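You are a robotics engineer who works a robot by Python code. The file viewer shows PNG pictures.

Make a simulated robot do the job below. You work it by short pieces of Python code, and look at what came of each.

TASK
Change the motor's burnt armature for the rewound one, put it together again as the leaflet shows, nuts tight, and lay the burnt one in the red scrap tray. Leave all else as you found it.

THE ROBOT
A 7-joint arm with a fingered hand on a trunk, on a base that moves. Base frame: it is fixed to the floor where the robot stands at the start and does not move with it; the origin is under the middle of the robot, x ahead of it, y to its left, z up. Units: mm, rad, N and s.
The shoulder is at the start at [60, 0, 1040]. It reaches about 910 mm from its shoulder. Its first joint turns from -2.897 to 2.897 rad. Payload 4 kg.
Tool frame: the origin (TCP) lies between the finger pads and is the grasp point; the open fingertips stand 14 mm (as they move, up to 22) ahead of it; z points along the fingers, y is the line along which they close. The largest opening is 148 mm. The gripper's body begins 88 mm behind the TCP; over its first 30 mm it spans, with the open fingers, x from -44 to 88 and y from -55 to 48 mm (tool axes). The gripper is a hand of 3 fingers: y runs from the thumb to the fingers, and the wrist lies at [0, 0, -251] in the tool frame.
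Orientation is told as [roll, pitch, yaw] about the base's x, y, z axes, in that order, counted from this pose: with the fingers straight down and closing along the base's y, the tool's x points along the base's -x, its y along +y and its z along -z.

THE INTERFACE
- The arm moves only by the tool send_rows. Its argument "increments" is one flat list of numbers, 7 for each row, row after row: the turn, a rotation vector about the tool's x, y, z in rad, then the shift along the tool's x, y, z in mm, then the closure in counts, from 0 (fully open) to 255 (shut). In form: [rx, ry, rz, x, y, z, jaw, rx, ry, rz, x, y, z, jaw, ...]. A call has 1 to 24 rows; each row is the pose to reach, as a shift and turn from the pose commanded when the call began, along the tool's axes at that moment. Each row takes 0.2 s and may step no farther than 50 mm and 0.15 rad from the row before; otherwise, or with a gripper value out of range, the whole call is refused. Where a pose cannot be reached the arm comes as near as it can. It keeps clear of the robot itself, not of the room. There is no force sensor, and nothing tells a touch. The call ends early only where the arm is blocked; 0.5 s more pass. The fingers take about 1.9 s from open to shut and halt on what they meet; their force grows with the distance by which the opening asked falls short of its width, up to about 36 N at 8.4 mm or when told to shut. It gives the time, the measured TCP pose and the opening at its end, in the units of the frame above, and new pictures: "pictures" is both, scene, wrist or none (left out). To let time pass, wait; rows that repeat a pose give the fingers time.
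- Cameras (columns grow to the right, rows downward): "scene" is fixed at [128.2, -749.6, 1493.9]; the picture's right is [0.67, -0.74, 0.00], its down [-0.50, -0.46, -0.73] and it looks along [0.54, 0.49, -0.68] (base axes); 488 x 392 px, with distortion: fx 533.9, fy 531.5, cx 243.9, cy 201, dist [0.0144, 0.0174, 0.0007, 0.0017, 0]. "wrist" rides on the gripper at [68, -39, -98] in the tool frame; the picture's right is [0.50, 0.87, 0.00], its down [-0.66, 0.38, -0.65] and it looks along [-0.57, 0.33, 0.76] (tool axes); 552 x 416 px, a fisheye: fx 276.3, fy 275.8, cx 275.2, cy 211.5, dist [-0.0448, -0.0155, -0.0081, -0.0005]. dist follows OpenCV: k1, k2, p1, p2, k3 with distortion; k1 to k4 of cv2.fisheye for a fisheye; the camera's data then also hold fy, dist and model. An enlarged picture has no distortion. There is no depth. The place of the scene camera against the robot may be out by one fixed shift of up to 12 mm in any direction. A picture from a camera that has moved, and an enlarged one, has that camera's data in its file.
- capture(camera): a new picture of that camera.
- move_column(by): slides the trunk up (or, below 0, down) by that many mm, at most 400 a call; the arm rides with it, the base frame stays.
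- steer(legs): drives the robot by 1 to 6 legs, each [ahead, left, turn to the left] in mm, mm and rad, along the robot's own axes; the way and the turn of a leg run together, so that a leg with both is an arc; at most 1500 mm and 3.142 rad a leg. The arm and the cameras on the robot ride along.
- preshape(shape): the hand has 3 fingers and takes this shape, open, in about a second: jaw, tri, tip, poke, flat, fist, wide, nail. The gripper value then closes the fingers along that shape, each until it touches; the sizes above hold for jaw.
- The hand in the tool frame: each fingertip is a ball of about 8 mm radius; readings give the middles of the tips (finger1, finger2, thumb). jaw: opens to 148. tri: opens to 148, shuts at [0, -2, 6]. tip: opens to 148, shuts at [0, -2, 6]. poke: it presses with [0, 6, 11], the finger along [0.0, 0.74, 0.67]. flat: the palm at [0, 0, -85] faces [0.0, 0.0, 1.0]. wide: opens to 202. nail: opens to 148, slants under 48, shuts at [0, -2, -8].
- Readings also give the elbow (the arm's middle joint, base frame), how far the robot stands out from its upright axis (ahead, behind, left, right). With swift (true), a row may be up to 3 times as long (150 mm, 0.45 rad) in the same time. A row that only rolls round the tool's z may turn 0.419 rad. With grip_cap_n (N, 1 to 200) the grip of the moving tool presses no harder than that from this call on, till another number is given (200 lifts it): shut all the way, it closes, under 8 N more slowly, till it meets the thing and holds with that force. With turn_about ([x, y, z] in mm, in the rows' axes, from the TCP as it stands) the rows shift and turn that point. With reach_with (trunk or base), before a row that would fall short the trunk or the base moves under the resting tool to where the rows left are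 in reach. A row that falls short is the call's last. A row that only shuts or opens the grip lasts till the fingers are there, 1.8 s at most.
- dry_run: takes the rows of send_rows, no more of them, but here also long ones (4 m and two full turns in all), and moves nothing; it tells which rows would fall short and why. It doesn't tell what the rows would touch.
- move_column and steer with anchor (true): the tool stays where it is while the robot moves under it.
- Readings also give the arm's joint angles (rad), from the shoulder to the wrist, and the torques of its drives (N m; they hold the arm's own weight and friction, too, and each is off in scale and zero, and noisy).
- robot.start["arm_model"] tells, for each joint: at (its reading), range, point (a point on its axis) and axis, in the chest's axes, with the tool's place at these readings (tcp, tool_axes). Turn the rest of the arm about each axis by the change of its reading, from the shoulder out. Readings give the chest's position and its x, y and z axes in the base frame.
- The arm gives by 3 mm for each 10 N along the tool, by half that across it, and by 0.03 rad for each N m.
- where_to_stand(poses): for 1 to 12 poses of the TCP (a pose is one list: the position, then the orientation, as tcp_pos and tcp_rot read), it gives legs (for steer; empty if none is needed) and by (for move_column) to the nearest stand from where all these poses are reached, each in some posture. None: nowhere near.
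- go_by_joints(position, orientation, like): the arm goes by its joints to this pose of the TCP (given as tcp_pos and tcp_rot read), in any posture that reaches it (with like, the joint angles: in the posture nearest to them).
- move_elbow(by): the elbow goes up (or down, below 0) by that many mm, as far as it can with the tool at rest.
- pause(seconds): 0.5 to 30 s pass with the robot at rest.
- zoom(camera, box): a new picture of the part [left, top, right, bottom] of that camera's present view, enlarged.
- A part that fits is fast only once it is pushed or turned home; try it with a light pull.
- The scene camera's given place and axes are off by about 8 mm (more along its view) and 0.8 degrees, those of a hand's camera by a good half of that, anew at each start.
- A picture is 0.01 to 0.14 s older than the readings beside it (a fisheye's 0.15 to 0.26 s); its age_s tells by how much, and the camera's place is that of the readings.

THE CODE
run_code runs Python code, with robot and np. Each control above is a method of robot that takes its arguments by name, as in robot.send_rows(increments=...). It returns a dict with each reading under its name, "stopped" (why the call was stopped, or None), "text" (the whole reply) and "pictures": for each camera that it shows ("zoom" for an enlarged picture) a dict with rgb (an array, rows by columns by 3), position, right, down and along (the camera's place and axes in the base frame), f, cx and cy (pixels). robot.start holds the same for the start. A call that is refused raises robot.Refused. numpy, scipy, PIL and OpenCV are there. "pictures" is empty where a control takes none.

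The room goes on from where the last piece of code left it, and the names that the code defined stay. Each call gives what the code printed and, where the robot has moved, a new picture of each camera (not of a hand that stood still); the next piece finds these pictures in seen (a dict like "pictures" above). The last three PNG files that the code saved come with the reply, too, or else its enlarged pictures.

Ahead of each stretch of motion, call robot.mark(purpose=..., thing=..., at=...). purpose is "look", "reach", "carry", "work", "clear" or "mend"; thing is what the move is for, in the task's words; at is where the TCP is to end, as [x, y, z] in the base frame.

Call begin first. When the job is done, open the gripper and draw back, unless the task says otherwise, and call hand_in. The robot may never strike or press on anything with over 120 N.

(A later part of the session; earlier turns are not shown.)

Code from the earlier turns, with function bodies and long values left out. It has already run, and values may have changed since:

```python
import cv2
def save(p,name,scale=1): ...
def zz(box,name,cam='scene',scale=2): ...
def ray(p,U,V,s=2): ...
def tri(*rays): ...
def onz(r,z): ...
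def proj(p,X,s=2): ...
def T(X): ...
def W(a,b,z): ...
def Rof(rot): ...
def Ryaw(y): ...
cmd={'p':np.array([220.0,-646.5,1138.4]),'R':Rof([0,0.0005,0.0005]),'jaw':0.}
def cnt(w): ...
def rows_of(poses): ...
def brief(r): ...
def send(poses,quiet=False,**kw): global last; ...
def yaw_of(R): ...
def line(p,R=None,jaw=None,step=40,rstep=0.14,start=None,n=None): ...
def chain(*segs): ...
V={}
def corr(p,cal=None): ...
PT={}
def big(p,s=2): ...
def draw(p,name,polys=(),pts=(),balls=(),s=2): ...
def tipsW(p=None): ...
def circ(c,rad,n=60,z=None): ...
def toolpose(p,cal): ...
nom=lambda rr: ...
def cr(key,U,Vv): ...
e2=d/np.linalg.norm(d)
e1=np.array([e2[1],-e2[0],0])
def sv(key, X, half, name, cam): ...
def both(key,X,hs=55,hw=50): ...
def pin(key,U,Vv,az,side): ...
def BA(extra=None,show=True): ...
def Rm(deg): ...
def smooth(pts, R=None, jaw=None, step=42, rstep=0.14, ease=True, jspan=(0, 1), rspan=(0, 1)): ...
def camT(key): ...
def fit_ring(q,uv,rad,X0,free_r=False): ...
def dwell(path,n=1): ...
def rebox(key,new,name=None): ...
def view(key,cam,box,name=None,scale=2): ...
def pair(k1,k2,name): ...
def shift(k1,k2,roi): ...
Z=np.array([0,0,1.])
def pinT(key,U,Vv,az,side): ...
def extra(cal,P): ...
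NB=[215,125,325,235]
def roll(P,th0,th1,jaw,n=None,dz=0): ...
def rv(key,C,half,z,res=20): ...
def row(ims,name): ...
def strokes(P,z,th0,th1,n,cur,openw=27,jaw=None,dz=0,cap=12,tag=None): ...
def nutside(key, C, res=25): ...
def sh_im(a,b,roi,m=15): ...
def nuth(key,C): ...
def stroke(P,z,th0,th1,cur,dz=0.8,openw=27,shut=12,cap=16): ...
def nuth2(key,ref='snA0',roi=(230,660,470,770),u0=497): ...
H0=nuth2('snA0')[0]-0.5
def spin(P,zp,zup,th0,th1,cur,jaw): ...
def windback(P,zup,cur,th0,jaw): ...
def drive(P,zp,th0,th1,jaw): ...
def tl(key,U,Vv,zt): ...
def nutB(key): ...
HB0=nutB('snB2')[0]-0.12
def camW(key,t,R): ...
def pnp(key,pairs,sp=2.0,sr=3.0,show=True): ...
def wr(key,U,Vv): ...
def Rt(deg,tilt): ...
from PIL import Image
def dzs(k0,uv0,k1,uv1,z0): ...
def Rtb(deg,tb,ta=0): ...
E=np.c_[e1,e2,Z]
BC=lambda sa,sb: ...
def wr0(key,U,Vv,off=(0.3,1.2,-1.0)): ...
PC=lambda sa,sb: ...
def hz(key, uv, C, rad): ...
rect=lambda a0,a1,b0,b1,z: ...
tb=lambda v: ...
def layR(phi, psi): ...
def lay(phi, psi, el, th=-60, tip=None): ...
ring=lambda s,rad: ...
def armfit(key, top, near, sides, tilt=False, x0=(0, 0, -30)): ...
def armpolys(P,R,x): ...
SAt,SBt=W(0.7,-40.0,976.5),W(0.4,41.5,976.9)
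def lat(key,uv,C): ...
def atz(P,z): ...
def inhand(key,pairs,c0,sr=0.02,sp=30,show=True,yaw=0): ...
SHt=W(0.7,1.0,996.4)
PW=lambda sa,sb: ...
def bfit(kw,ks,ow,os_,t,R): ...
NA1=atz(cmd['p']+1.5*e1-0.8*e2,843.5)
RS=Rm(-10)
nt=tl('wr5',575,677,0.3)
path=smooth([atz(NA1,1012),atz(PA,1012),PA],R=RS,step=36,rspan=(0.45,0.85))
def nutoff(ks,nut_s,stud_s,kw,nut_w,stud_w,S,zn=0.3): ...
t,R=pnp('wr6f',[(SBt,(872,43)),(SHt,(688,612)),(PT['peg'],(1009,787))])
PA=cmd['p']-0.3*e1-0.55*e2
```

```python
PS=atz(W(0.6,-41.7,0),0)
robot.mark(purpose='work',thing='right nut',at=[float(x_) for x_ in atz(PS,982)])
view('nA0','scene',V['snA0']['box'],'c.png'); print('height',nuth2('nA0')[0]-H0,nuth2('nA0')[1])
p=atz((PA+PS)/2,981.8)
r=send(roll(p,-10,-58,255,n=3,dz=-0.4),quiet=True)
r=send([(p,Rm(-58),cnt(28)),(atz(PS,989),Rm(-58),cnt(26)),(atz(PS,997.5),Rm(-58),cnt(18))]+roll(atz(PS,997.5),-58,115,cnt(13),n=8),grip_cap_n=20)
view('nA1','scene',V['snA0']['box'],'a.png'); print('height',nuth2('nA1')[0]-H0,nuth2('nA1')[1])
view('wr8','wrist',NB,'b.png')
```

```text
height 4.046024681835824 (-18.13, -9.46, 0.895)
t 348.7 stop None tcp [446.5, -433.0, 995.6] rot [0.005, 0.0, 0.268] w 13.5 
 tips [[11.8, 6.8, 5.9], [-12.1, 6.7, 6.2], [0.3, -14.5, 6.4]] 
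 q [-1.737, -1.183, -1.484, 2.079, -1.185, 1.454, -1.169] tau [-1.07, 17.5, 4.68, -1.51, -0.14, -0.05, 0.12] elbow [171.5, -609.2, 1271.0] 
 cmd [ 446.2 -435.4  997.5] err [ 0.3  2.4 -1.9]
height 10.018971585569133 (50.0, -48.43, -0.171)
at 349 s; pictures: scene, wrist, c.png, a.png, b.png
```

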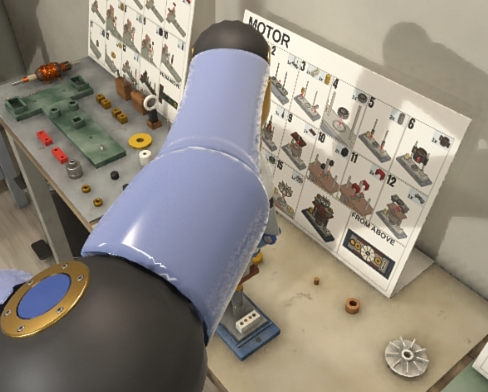

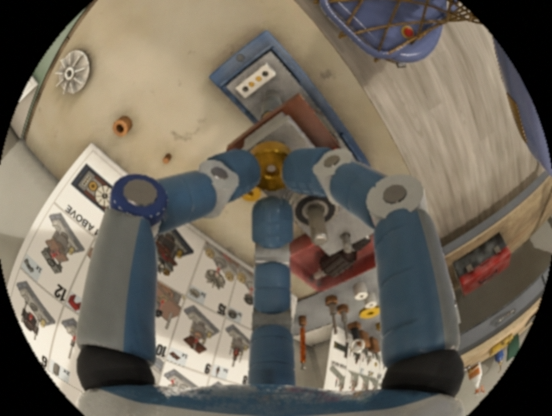

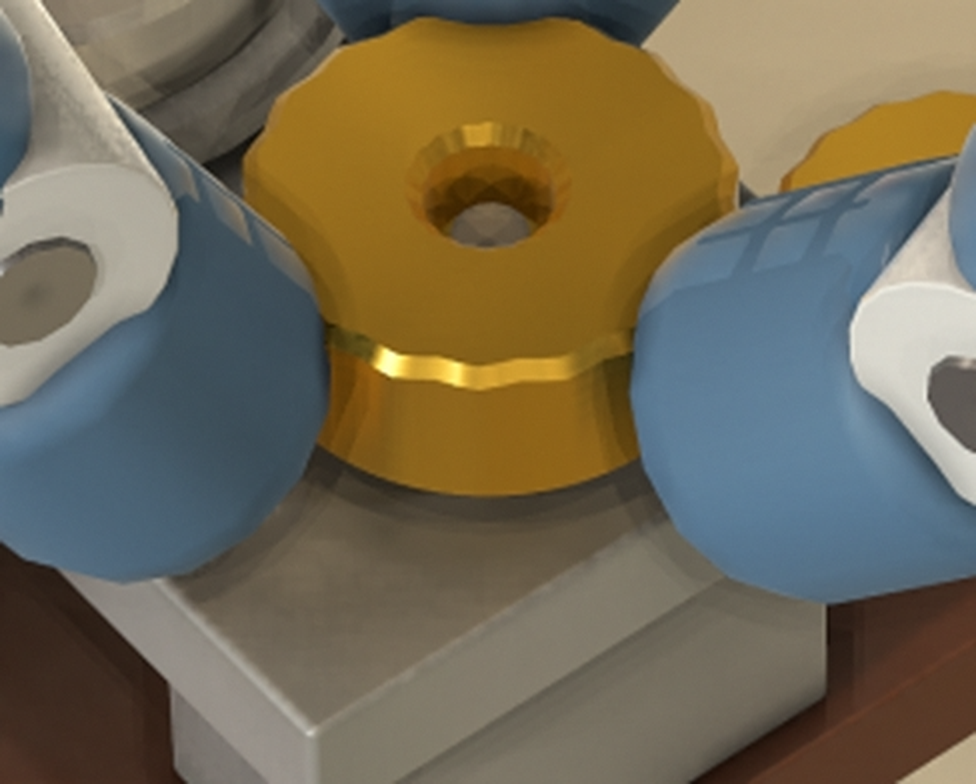

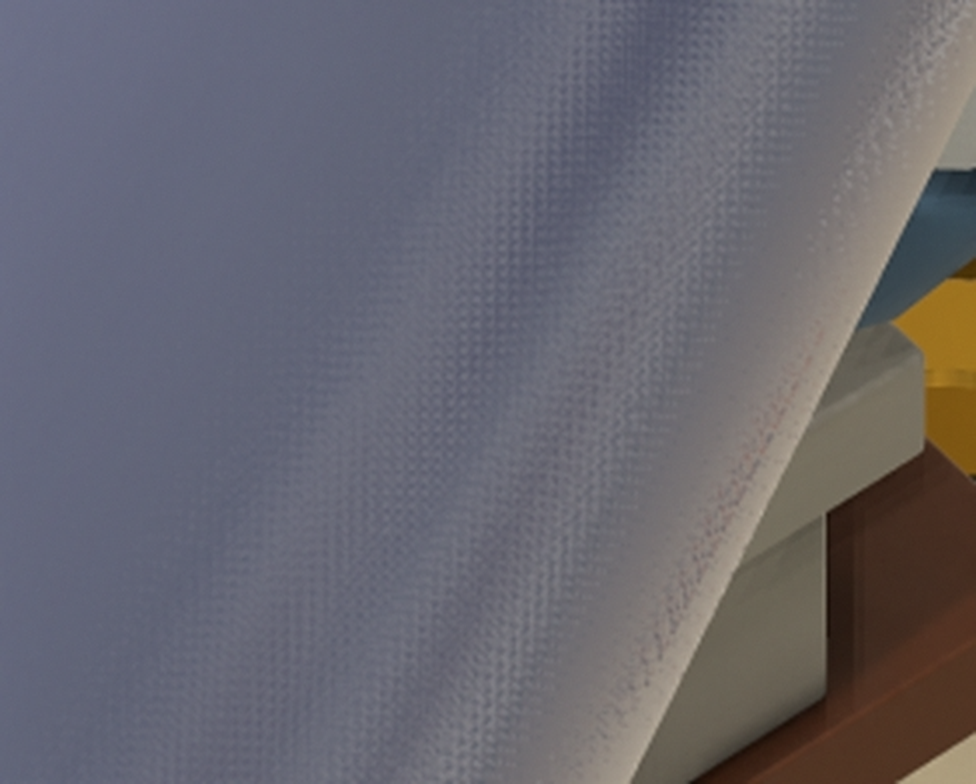

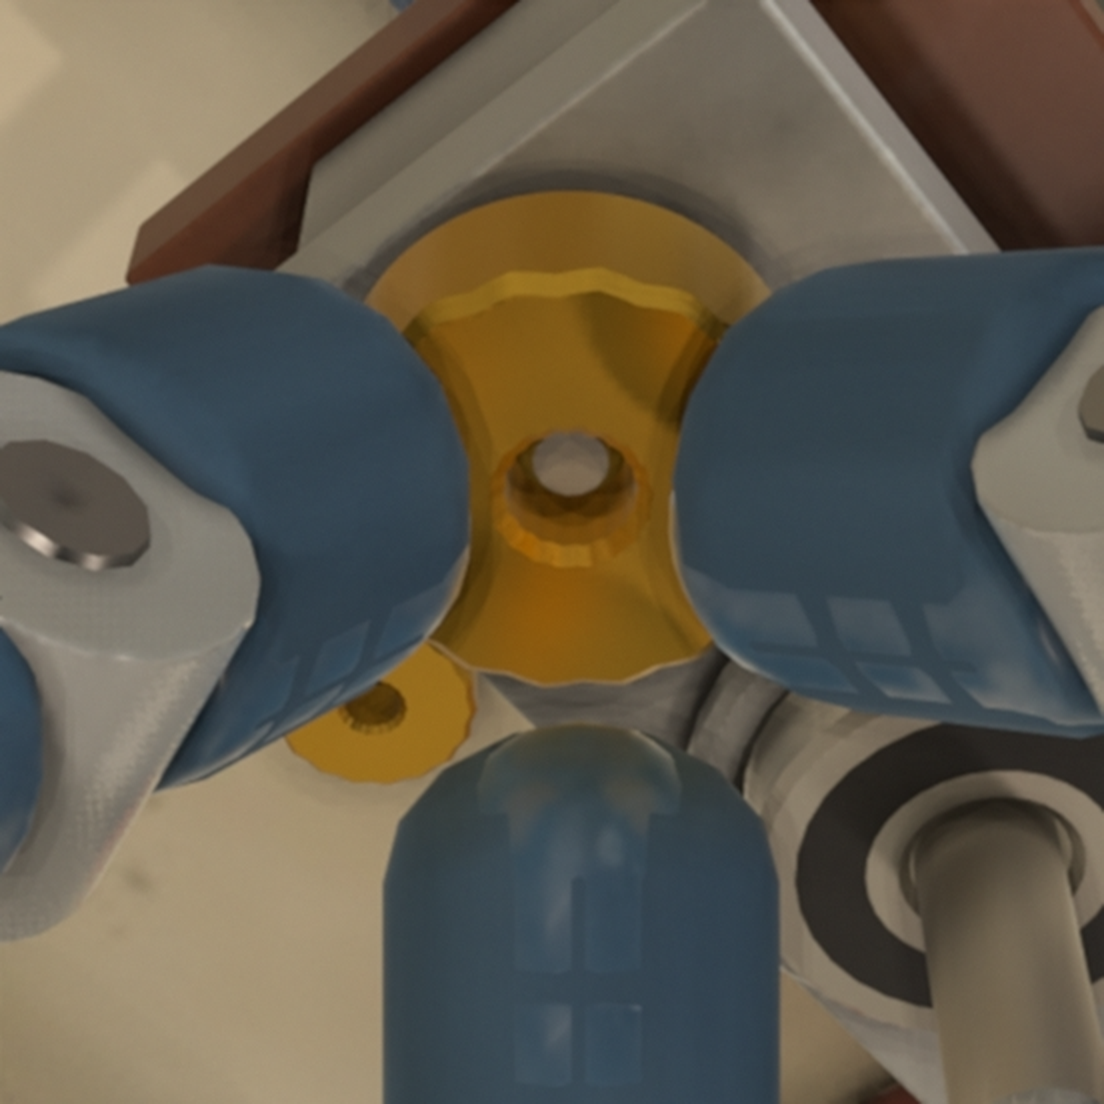

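```python
r=drive(PS,986.3,115,-130,cnt(13)); brief(r)
view('nA2','scene',V['snA0']['box'],'a.png'); print('height',nuth2('nA2')[0]-H0,nuth2('nA2')[1])
view('wr9','wrist',NB,'b.png')
```

```text
t 351.6 stop None tcp [444.9, -435.4, 989.1] rot [0.002, 0.001, 2.278] w 12.1 
 tips [[15.2, 8.1, 7.3], [-10.9, 7.7, 6.5], [0.0, -15.4, 7.7]] 
 q [-2.014, -0.464, -2.194, 2.087, -0.513, 0.841, 2.566] tau [-0.44, 9.55, 0.95, -2.25, -0.14, -0.58, 0.05] elbow [187.5, -450.0, 1431.8] 
 cmd [ 446.2 -435.4  986.3] err [-1.3 -0.   2.8]
height 3.1164268904231207 (-18.58, -11.1, 0.964)
at 352 s; pictures: scene, wrist, a.png, b.png
```

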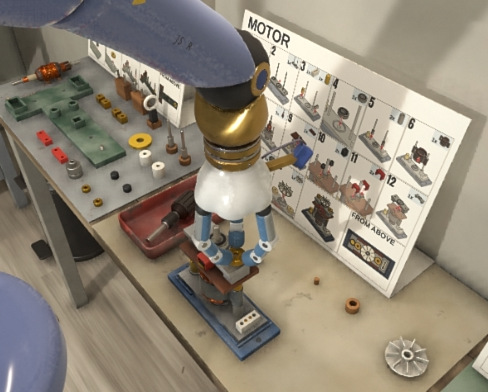

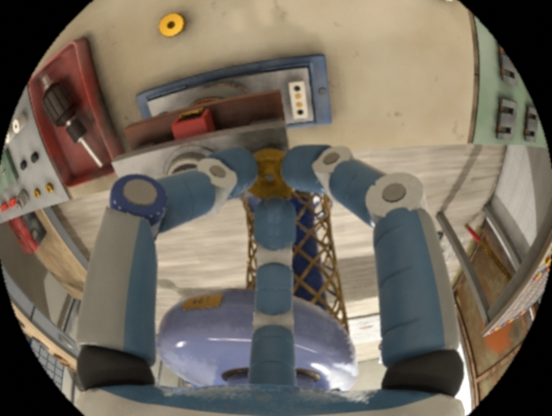

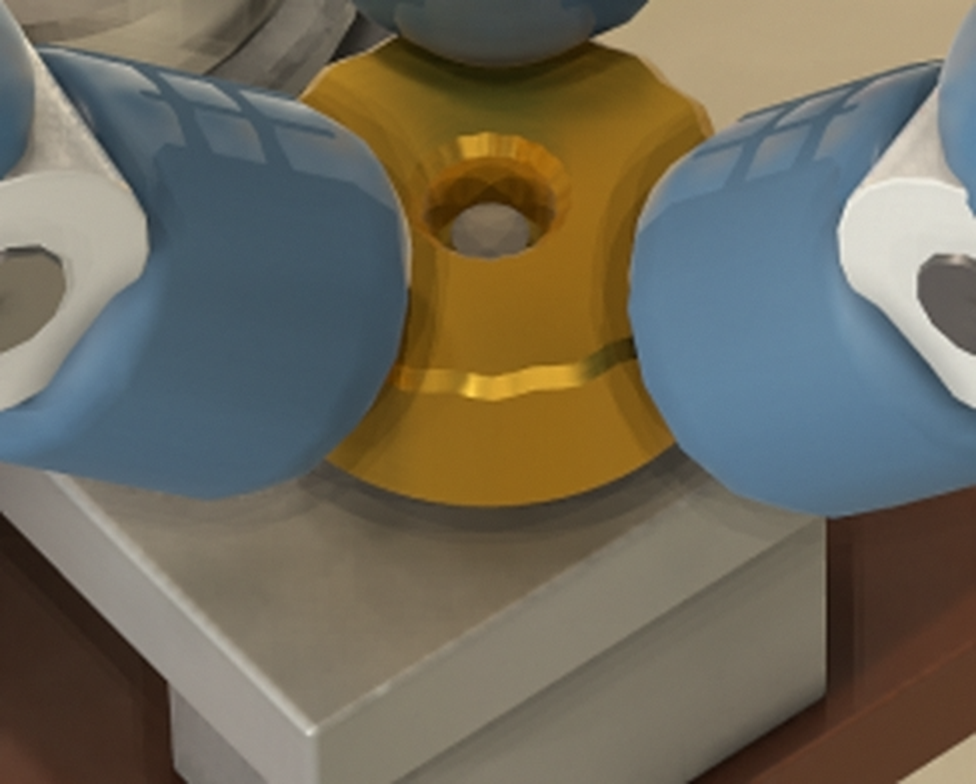

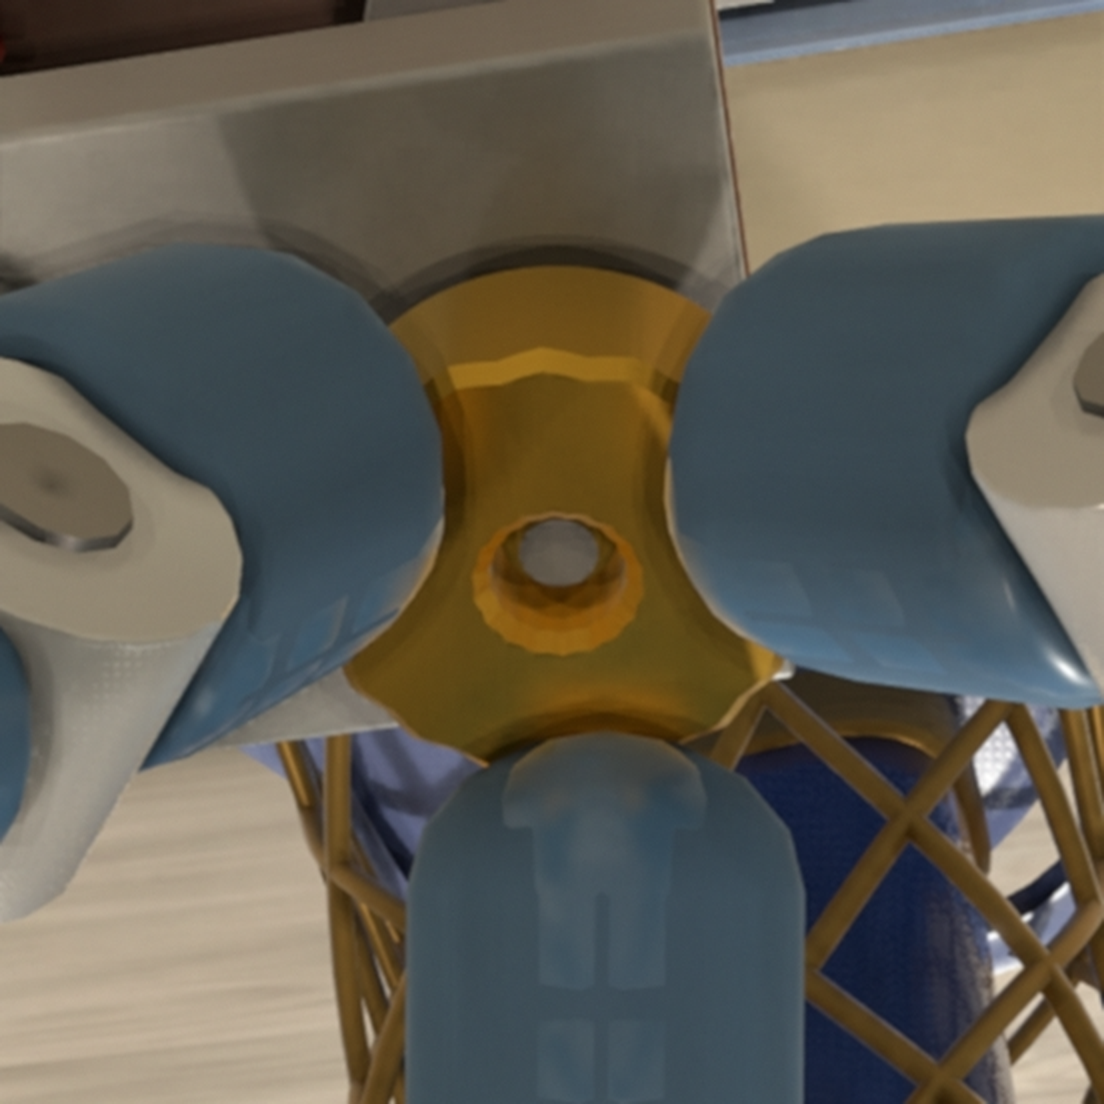

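```python
h=3.12
for i in range(4):
    zp=976.2+h+5.9
    windback(PS,zp+10.5,-130,115,cnt(13))
    r=drive(PS,zp-0.2,115,-130,cnt(13))
    view('nA3','scene',V['snA0']['box'],'a.png'); hn,inf=nuth2('nA3'); hn-=H0
    print(i,'height',round(hn,2),inf,'dz',round(r['tcp_pos'][2]-cmd['p'][2],1),'tau7',r['joint torques'][6],r['fingertips'])
    if h-hn<0.4 or inf[2]<0.8: h=hn; break
    h=hn
view('wr10','wrist',NB,'b.png')
```

```text
0 height 2.07 (-17.42, -14.69, 0.959) dz 2.8 tau7 0.1 [[11.6, 7.1, 6.0], [-13.1, 8.2, 6.2], [-0.2, -14.3, 5.6]]
1 height 1.39 (-18.17, -15.67, 0.955) dz 2.3 tau7 0.07 [[12.8, 7.0, 6.6], [-12.9, 7.6, 5.8], [-0.2, -14.3, 5.6]]
2 height 0.65 (-17.69, -15.82, 0.967) dz 4.0 tau7 0.11 [[12.8, 8.3, 6.1], [-11.8, 8.0, 6.1], [0.2, -15.1, 5.7]]
3 height -0.01 (-17.7, -15.66, 0.956) dz 3.5 tau7 0.06 [[12.7, 8.2, 6.1], [-12.7, 7.2, 6.3], [-0.6, -14.2, 6.4]]
at 375 s; pictures: scene, wrist, a.png, b.png
```

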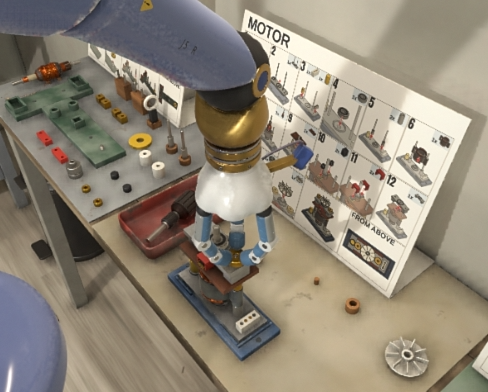

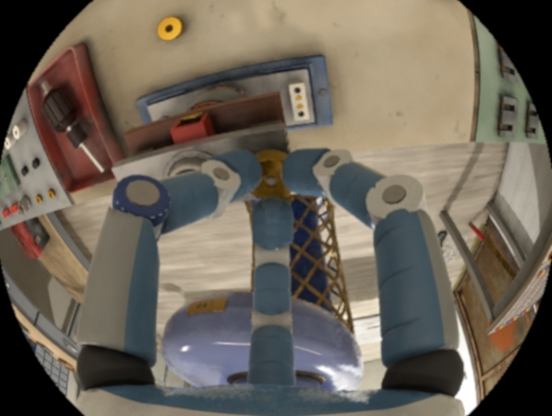

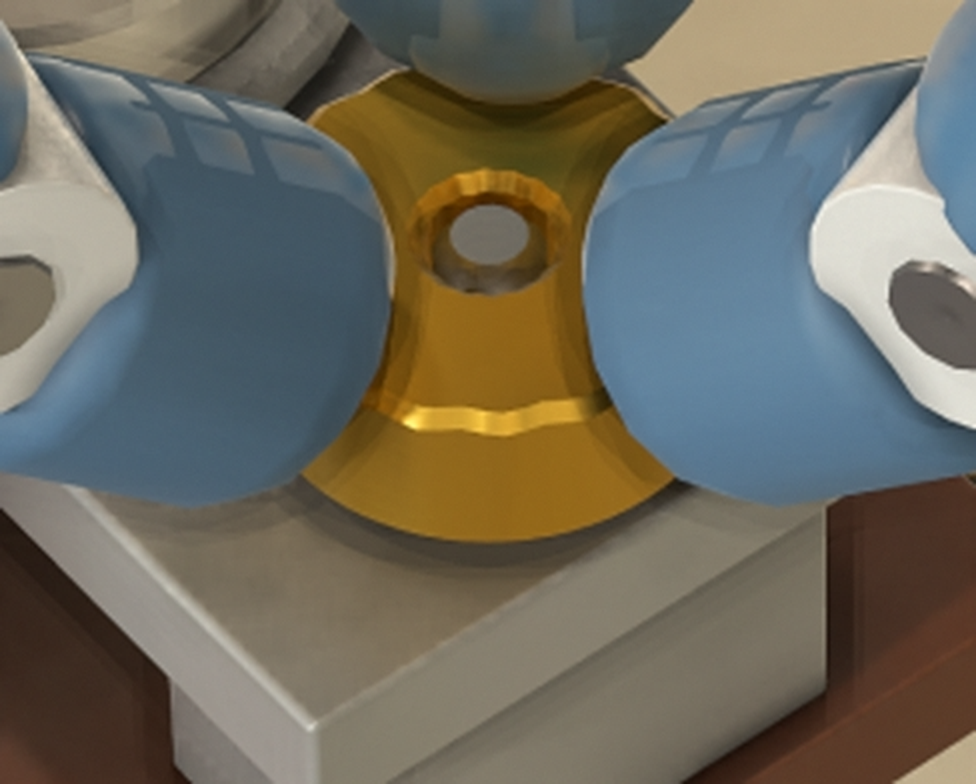

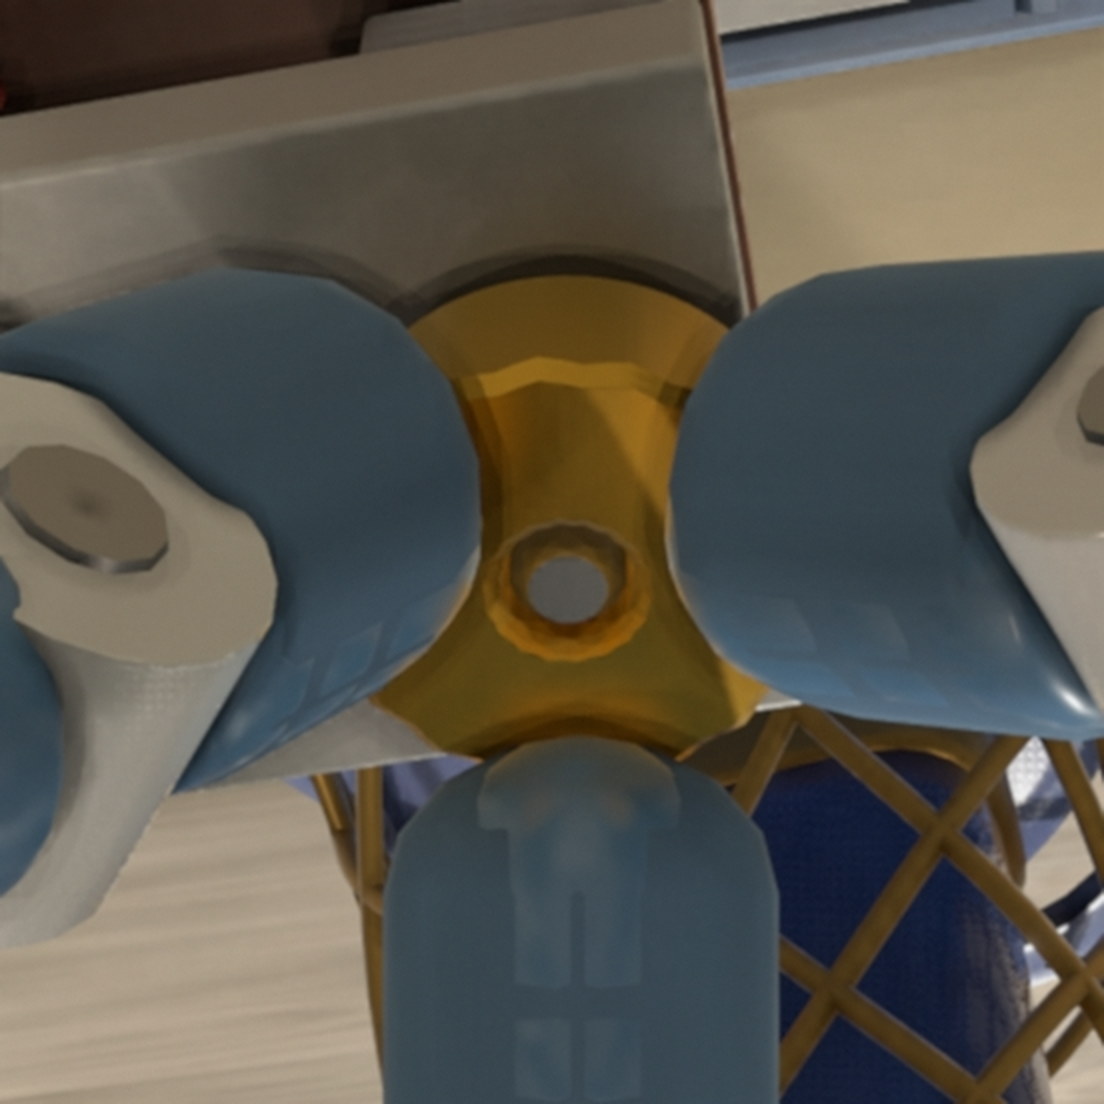

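```python
for k in ['s12','s13','s14','s15','s16','s17','s18','s19','s20','s21','snA0','snA1','snB0']:
    print(k,np.round(V[k]['box'],1),np.round(T(V[k]['cmdp']),1),V[k].get('stop'))
def crop(key,X,half,size=480):
    p=V[key]; q=corr(p) if p['cam']=='scene' else camW(key,p.get('t',p['cmdp']),p.get('R',p['cmdR']))
    u,v=proj(q,X,1)[0]; sc=np.linalg.norm(proj(q,X+np.array(q['right']),1)[0]-[u,v])
    return Image.fromarray(p['rgb']).transform((size,size),Image.EXTENT,(u+.5-half*sc,v+.5-half*sc,u+.5+half*sc,v+.5+half*sc),Image.BICUBIC)
im=Image.new('RGB',(1440,960))
for i,(k,X) in enumerate([('s16',W(-0.3,-40.7,976.5)),('s17',W(-0.3,-40.7,976.5)),('pm',W(-0.3,-40.7,976.5)),('nA3',SAt),('snB0',W(-0.5,41,976.9)),('pt',W(-0.3,-40.7,976.5))]):
    im.paste(crop(k,X,8),(480*(i%3),480*(i//3)))
im.save('a.png')
```

```text
s12 [177.4 208.2 256.3 271.6] [  0.5   0.5 977. ] 22.8
s13 [177.4 208.2 256.3 271.6] [  0.5   0.5 975.5] 23.3
s14 [177.4 208.2 256.3 271.6] [  0.5   0.5 976.7] 24.5
s15 [177.4 208.2 256.3 271.6] [  0.5   0.5 988.7] 25.8
s16 [177.4 208.2 256.3 271.6] [  0.5   0.5 979.5] 28.6
s17 [192.1 221.5 279.6 291.8] [ -0.3 -40.7 990. ] 31.4
s18 [192.1 221.5 279.6 291.8] [ -0.3 -40.7 976.3] 34.1
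s19 [192.1 221.5 279.6 291.8] [ -0.3 -40.7 976.3] 35.6
s20 [192.1 221.5 279.6 291.8] [ -1.  -40.7 976.5] 44.5
s21 [190.8 210.1 280.3 282. ] [ -0.6 -40.7 994. ] 47.2
snA0 [216.8 245.8 255.3 276.7] [ -0.6 -40.7 987. ] 48.8
snA1 [216.8 245.8 255.3 276.7] [ -0.6 -40.7 987. ] 50.8
snB0 [181.1 209.4 217.4 238.6] [ 92.  -22.  841.5] 159.4
at 375 s; pictures: a.png
```

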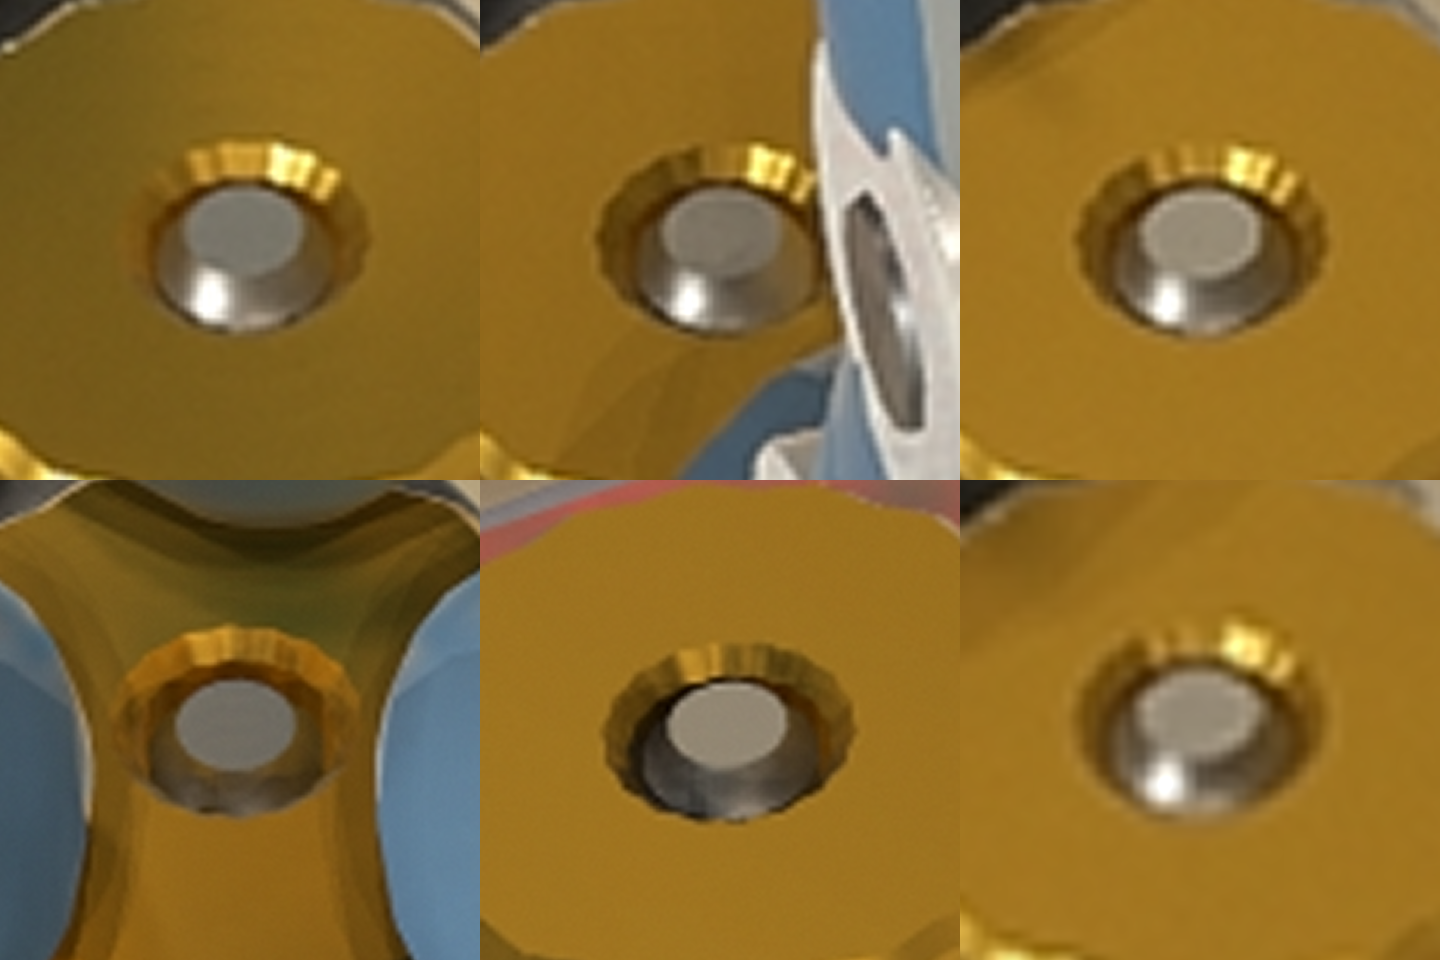

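```python
zp=976.7+5.9
windback(PS,zp+10.5,-130,115,cnt(13))
r=drive(PS,zp-0.6,115,-130,cnt(13)); brief(r)
view('nA4','scene',V['snA0']['box'],'a.png'); hn,inf=nuth2('nA4'); print(hn-H0,inf)
view('wr11','wrist',NB,'b.png')
im=Image.new('RGB',(1440,480))
for i,(k,X) in enumerate([('pm',W(-0.3,-40.7,976.5)),('nA3',SAt),('nA4',SAt)]): im.paste(crop(k,X,8),(480*(i%3),480*(i//3)))
im.save('c.png')
```

```text
t 380.5 stop None tcp [445.5, -433.8, 984.9] rot [0.0, -0.001, 2.278] w 12.0 
 tips [[14.2, 8.5, 6.5], [-14.1, 7.3, 6.9], [0.0, -13.5, 6.1]] 
 q [-2.002, -0.487, -2.173, 2.093, -0.546, 0.836, 2.594] tau [-0.47, 9.51, 0.39, -1.56, -0.17, -0.27, 0.11] elbow [186.9, -456.5, 1427.4] 
 cmd [ 446.2 -435.4  982. ] err [-0.7  1.6  2.9]
-0.5638269414496406 (-11.15, -14.76, 0.936)
at 380 s; pictures: scene, wrist, a.png, b.png, c.png
```

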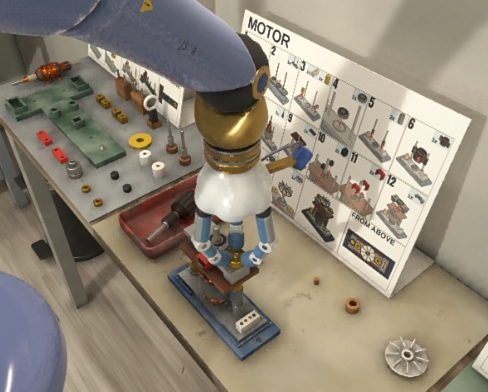

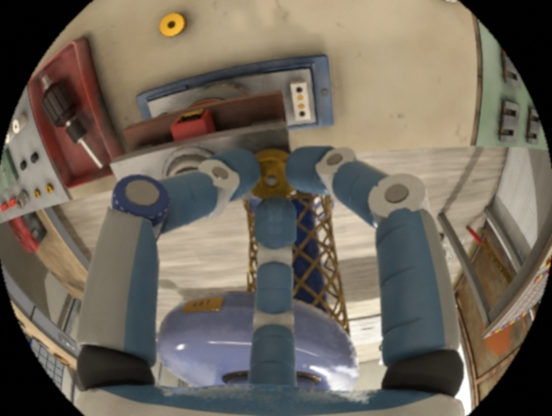

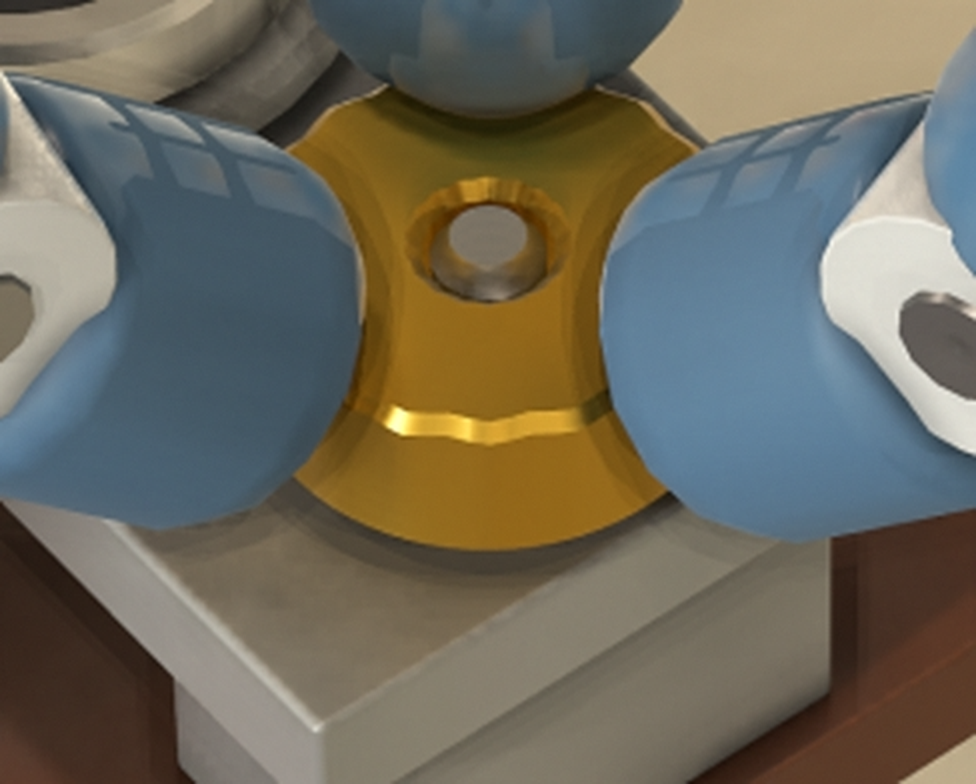

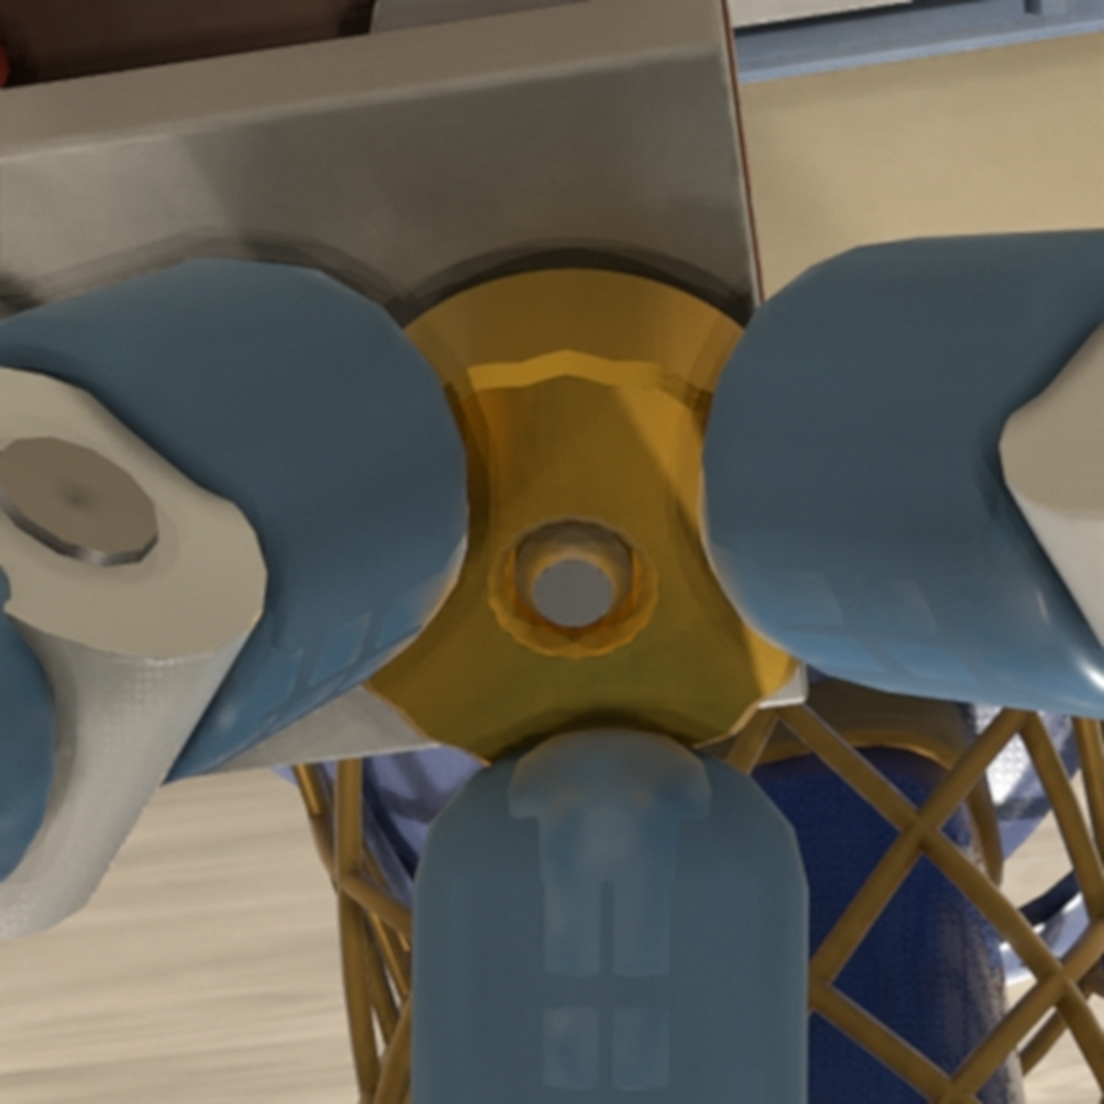

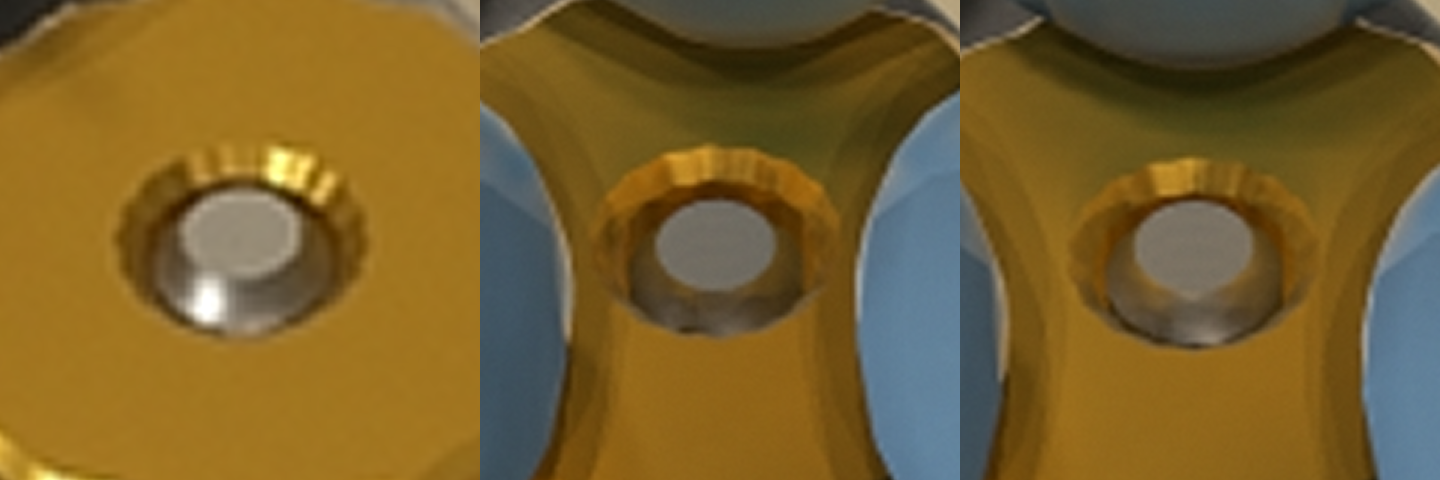

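```python
def knurl(key,C,zt,n=720):
    # brightness round the nut's top edge, as a function of the angle
    q=corr(V[key]); g=cv2.cvtColor(V[key]['rgb'],cv2.COLOR_RGB2HSV).astype(np.float32)
    t=np.linspace(0,2*np.pi,n,endpoint=False); out=[]
    for rad in np.arange(11.0,13.6,0.1):
        P=atz(C,zt)+rad*(np.outer(np.cos(t),e1)+np.outer(np.sin(t),e2)); uv=proj(q,P,1).astype(np.float32)
        out.append(cv2.remap(V[key]['rgb'],uv[None,:,0],uv[None,:,1],cv2.INTER_CUBIC)[0])
    return np.array(out)
PR=atz(PS,978.0)
robot.mark(purpose='work',thing='right nut',at=[float(x_) for x_ in PR])
path=[(atz(PS,993),Rm(-130),cnt(13))]+roll(atz(PS,993),-130,-7,cnt(13),n=6)+[(atz(PS,990),Rm(-7),cnt(29)),(atz(PS,982),Rm(-7),cnt(29)),(PR,Rm(-7),cnt(28)),(PR,Rm(-7),cnt(8))]
r=send(path,grip_cap_n=25)
view('tA0','scene',V['snA0']['box'],'a.png'); view('tw0','wrist',NB,'b.png')
```

```text
t 383.7 stop None tcp [446.2, -434.2, 975.8] rot [0.002, -0.002, -1.864] w 17.0 
 tips [[14.2, 8.5, 6.5], [-14.6, 8.9, 5.6], [0.1, -16.5, 6.1]] 
 q [-1.778, -0.852, -1.761, 2.1, -0.979, 1.1, 0.812] tau [-0.1, 15.34, 3.7, -3.1, -0.41, 0.0, 0.06] elbow [173.2, -555.7, 1356.0] 
 cmd [ 446.2 -435.4  978. ] err [-0.   1.2 -2.2]
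at 384 s; pictures: scene, wrist, a.png, b.png
```

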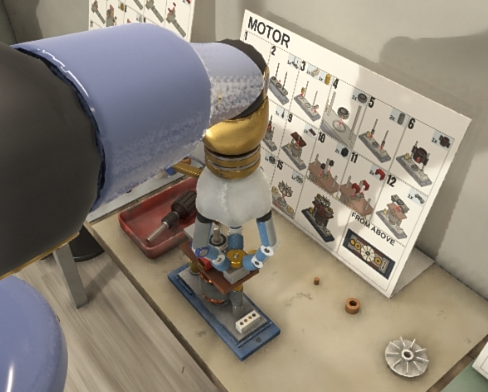

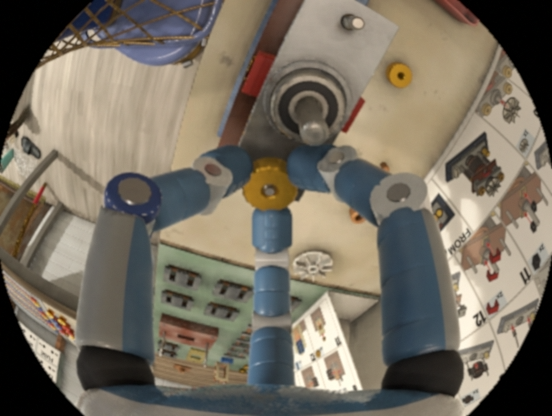

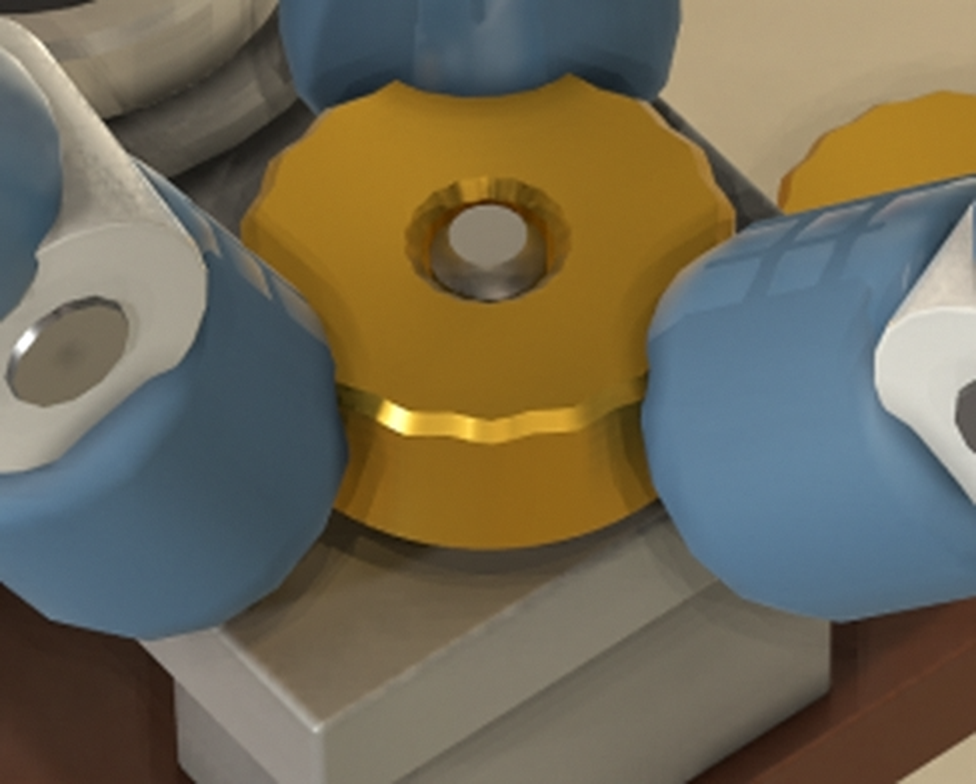

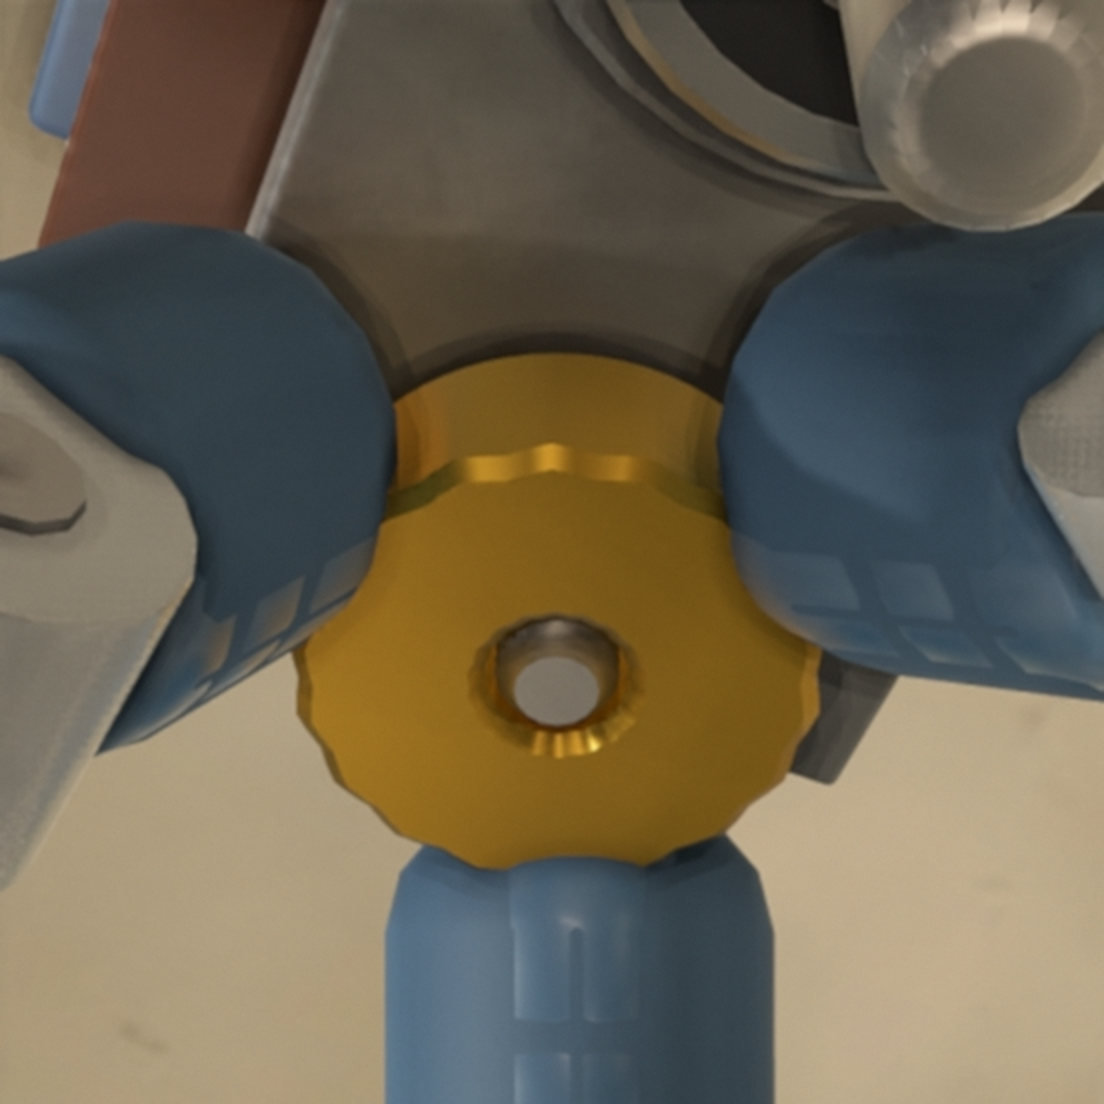

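```python
im=Image.new('RGB',(976,4*170)); im.paste(big(V['tA0'],2).crop((0,330,976,500)),(0,0))
th=-7
for i in range(3):
    r=send(roll(PR,th,th-17,cnt(8),n=1),quiet=True); th-=17
    view('tA%d'%(i+1),'scene',V['snA0']['box'],'a.png'); im.paste(big(V['tA%d'%(i+1)],2).crop((0,330,976,500)),(0,170*(i+1)))
    print(th,'tau7',r['joint torques'][6],r['fingertips'],r['tcp_rot'],shift('tA0','tA%d'%(i+1),(230,660,470,770)))
im.save('c.png'); view('tw1','wrist',NB,'b.png')
```

```text
-24 tau7 0.18 [[14.9, 5.2, 4.4], [-12.8, 10.1, 4.8], [0.1, -16.5, 6.1]] [-0.007, -0.002, -2.155] (5.51, -1.95, 0.938)
-41 tau7 0.13 [[14.6, 8.0, 5.5], [-14.3, 9.7, 4.8], [0.1, -16.5, 6.1]] [-0.003, -0.001, -2.454] (3.98, -0.77, 0.816)
-58 tau7 0.18 [[14.6, 8.0, 5.5], [-15.2, 8.0, 6.2], [0.1, -16.5, 6.1]] [0.005, 0.0, -2.75] (2.85, 1.14, 0.864)
at 386 s; pictures: scene, wrist, a.png, c.png, b.png
```

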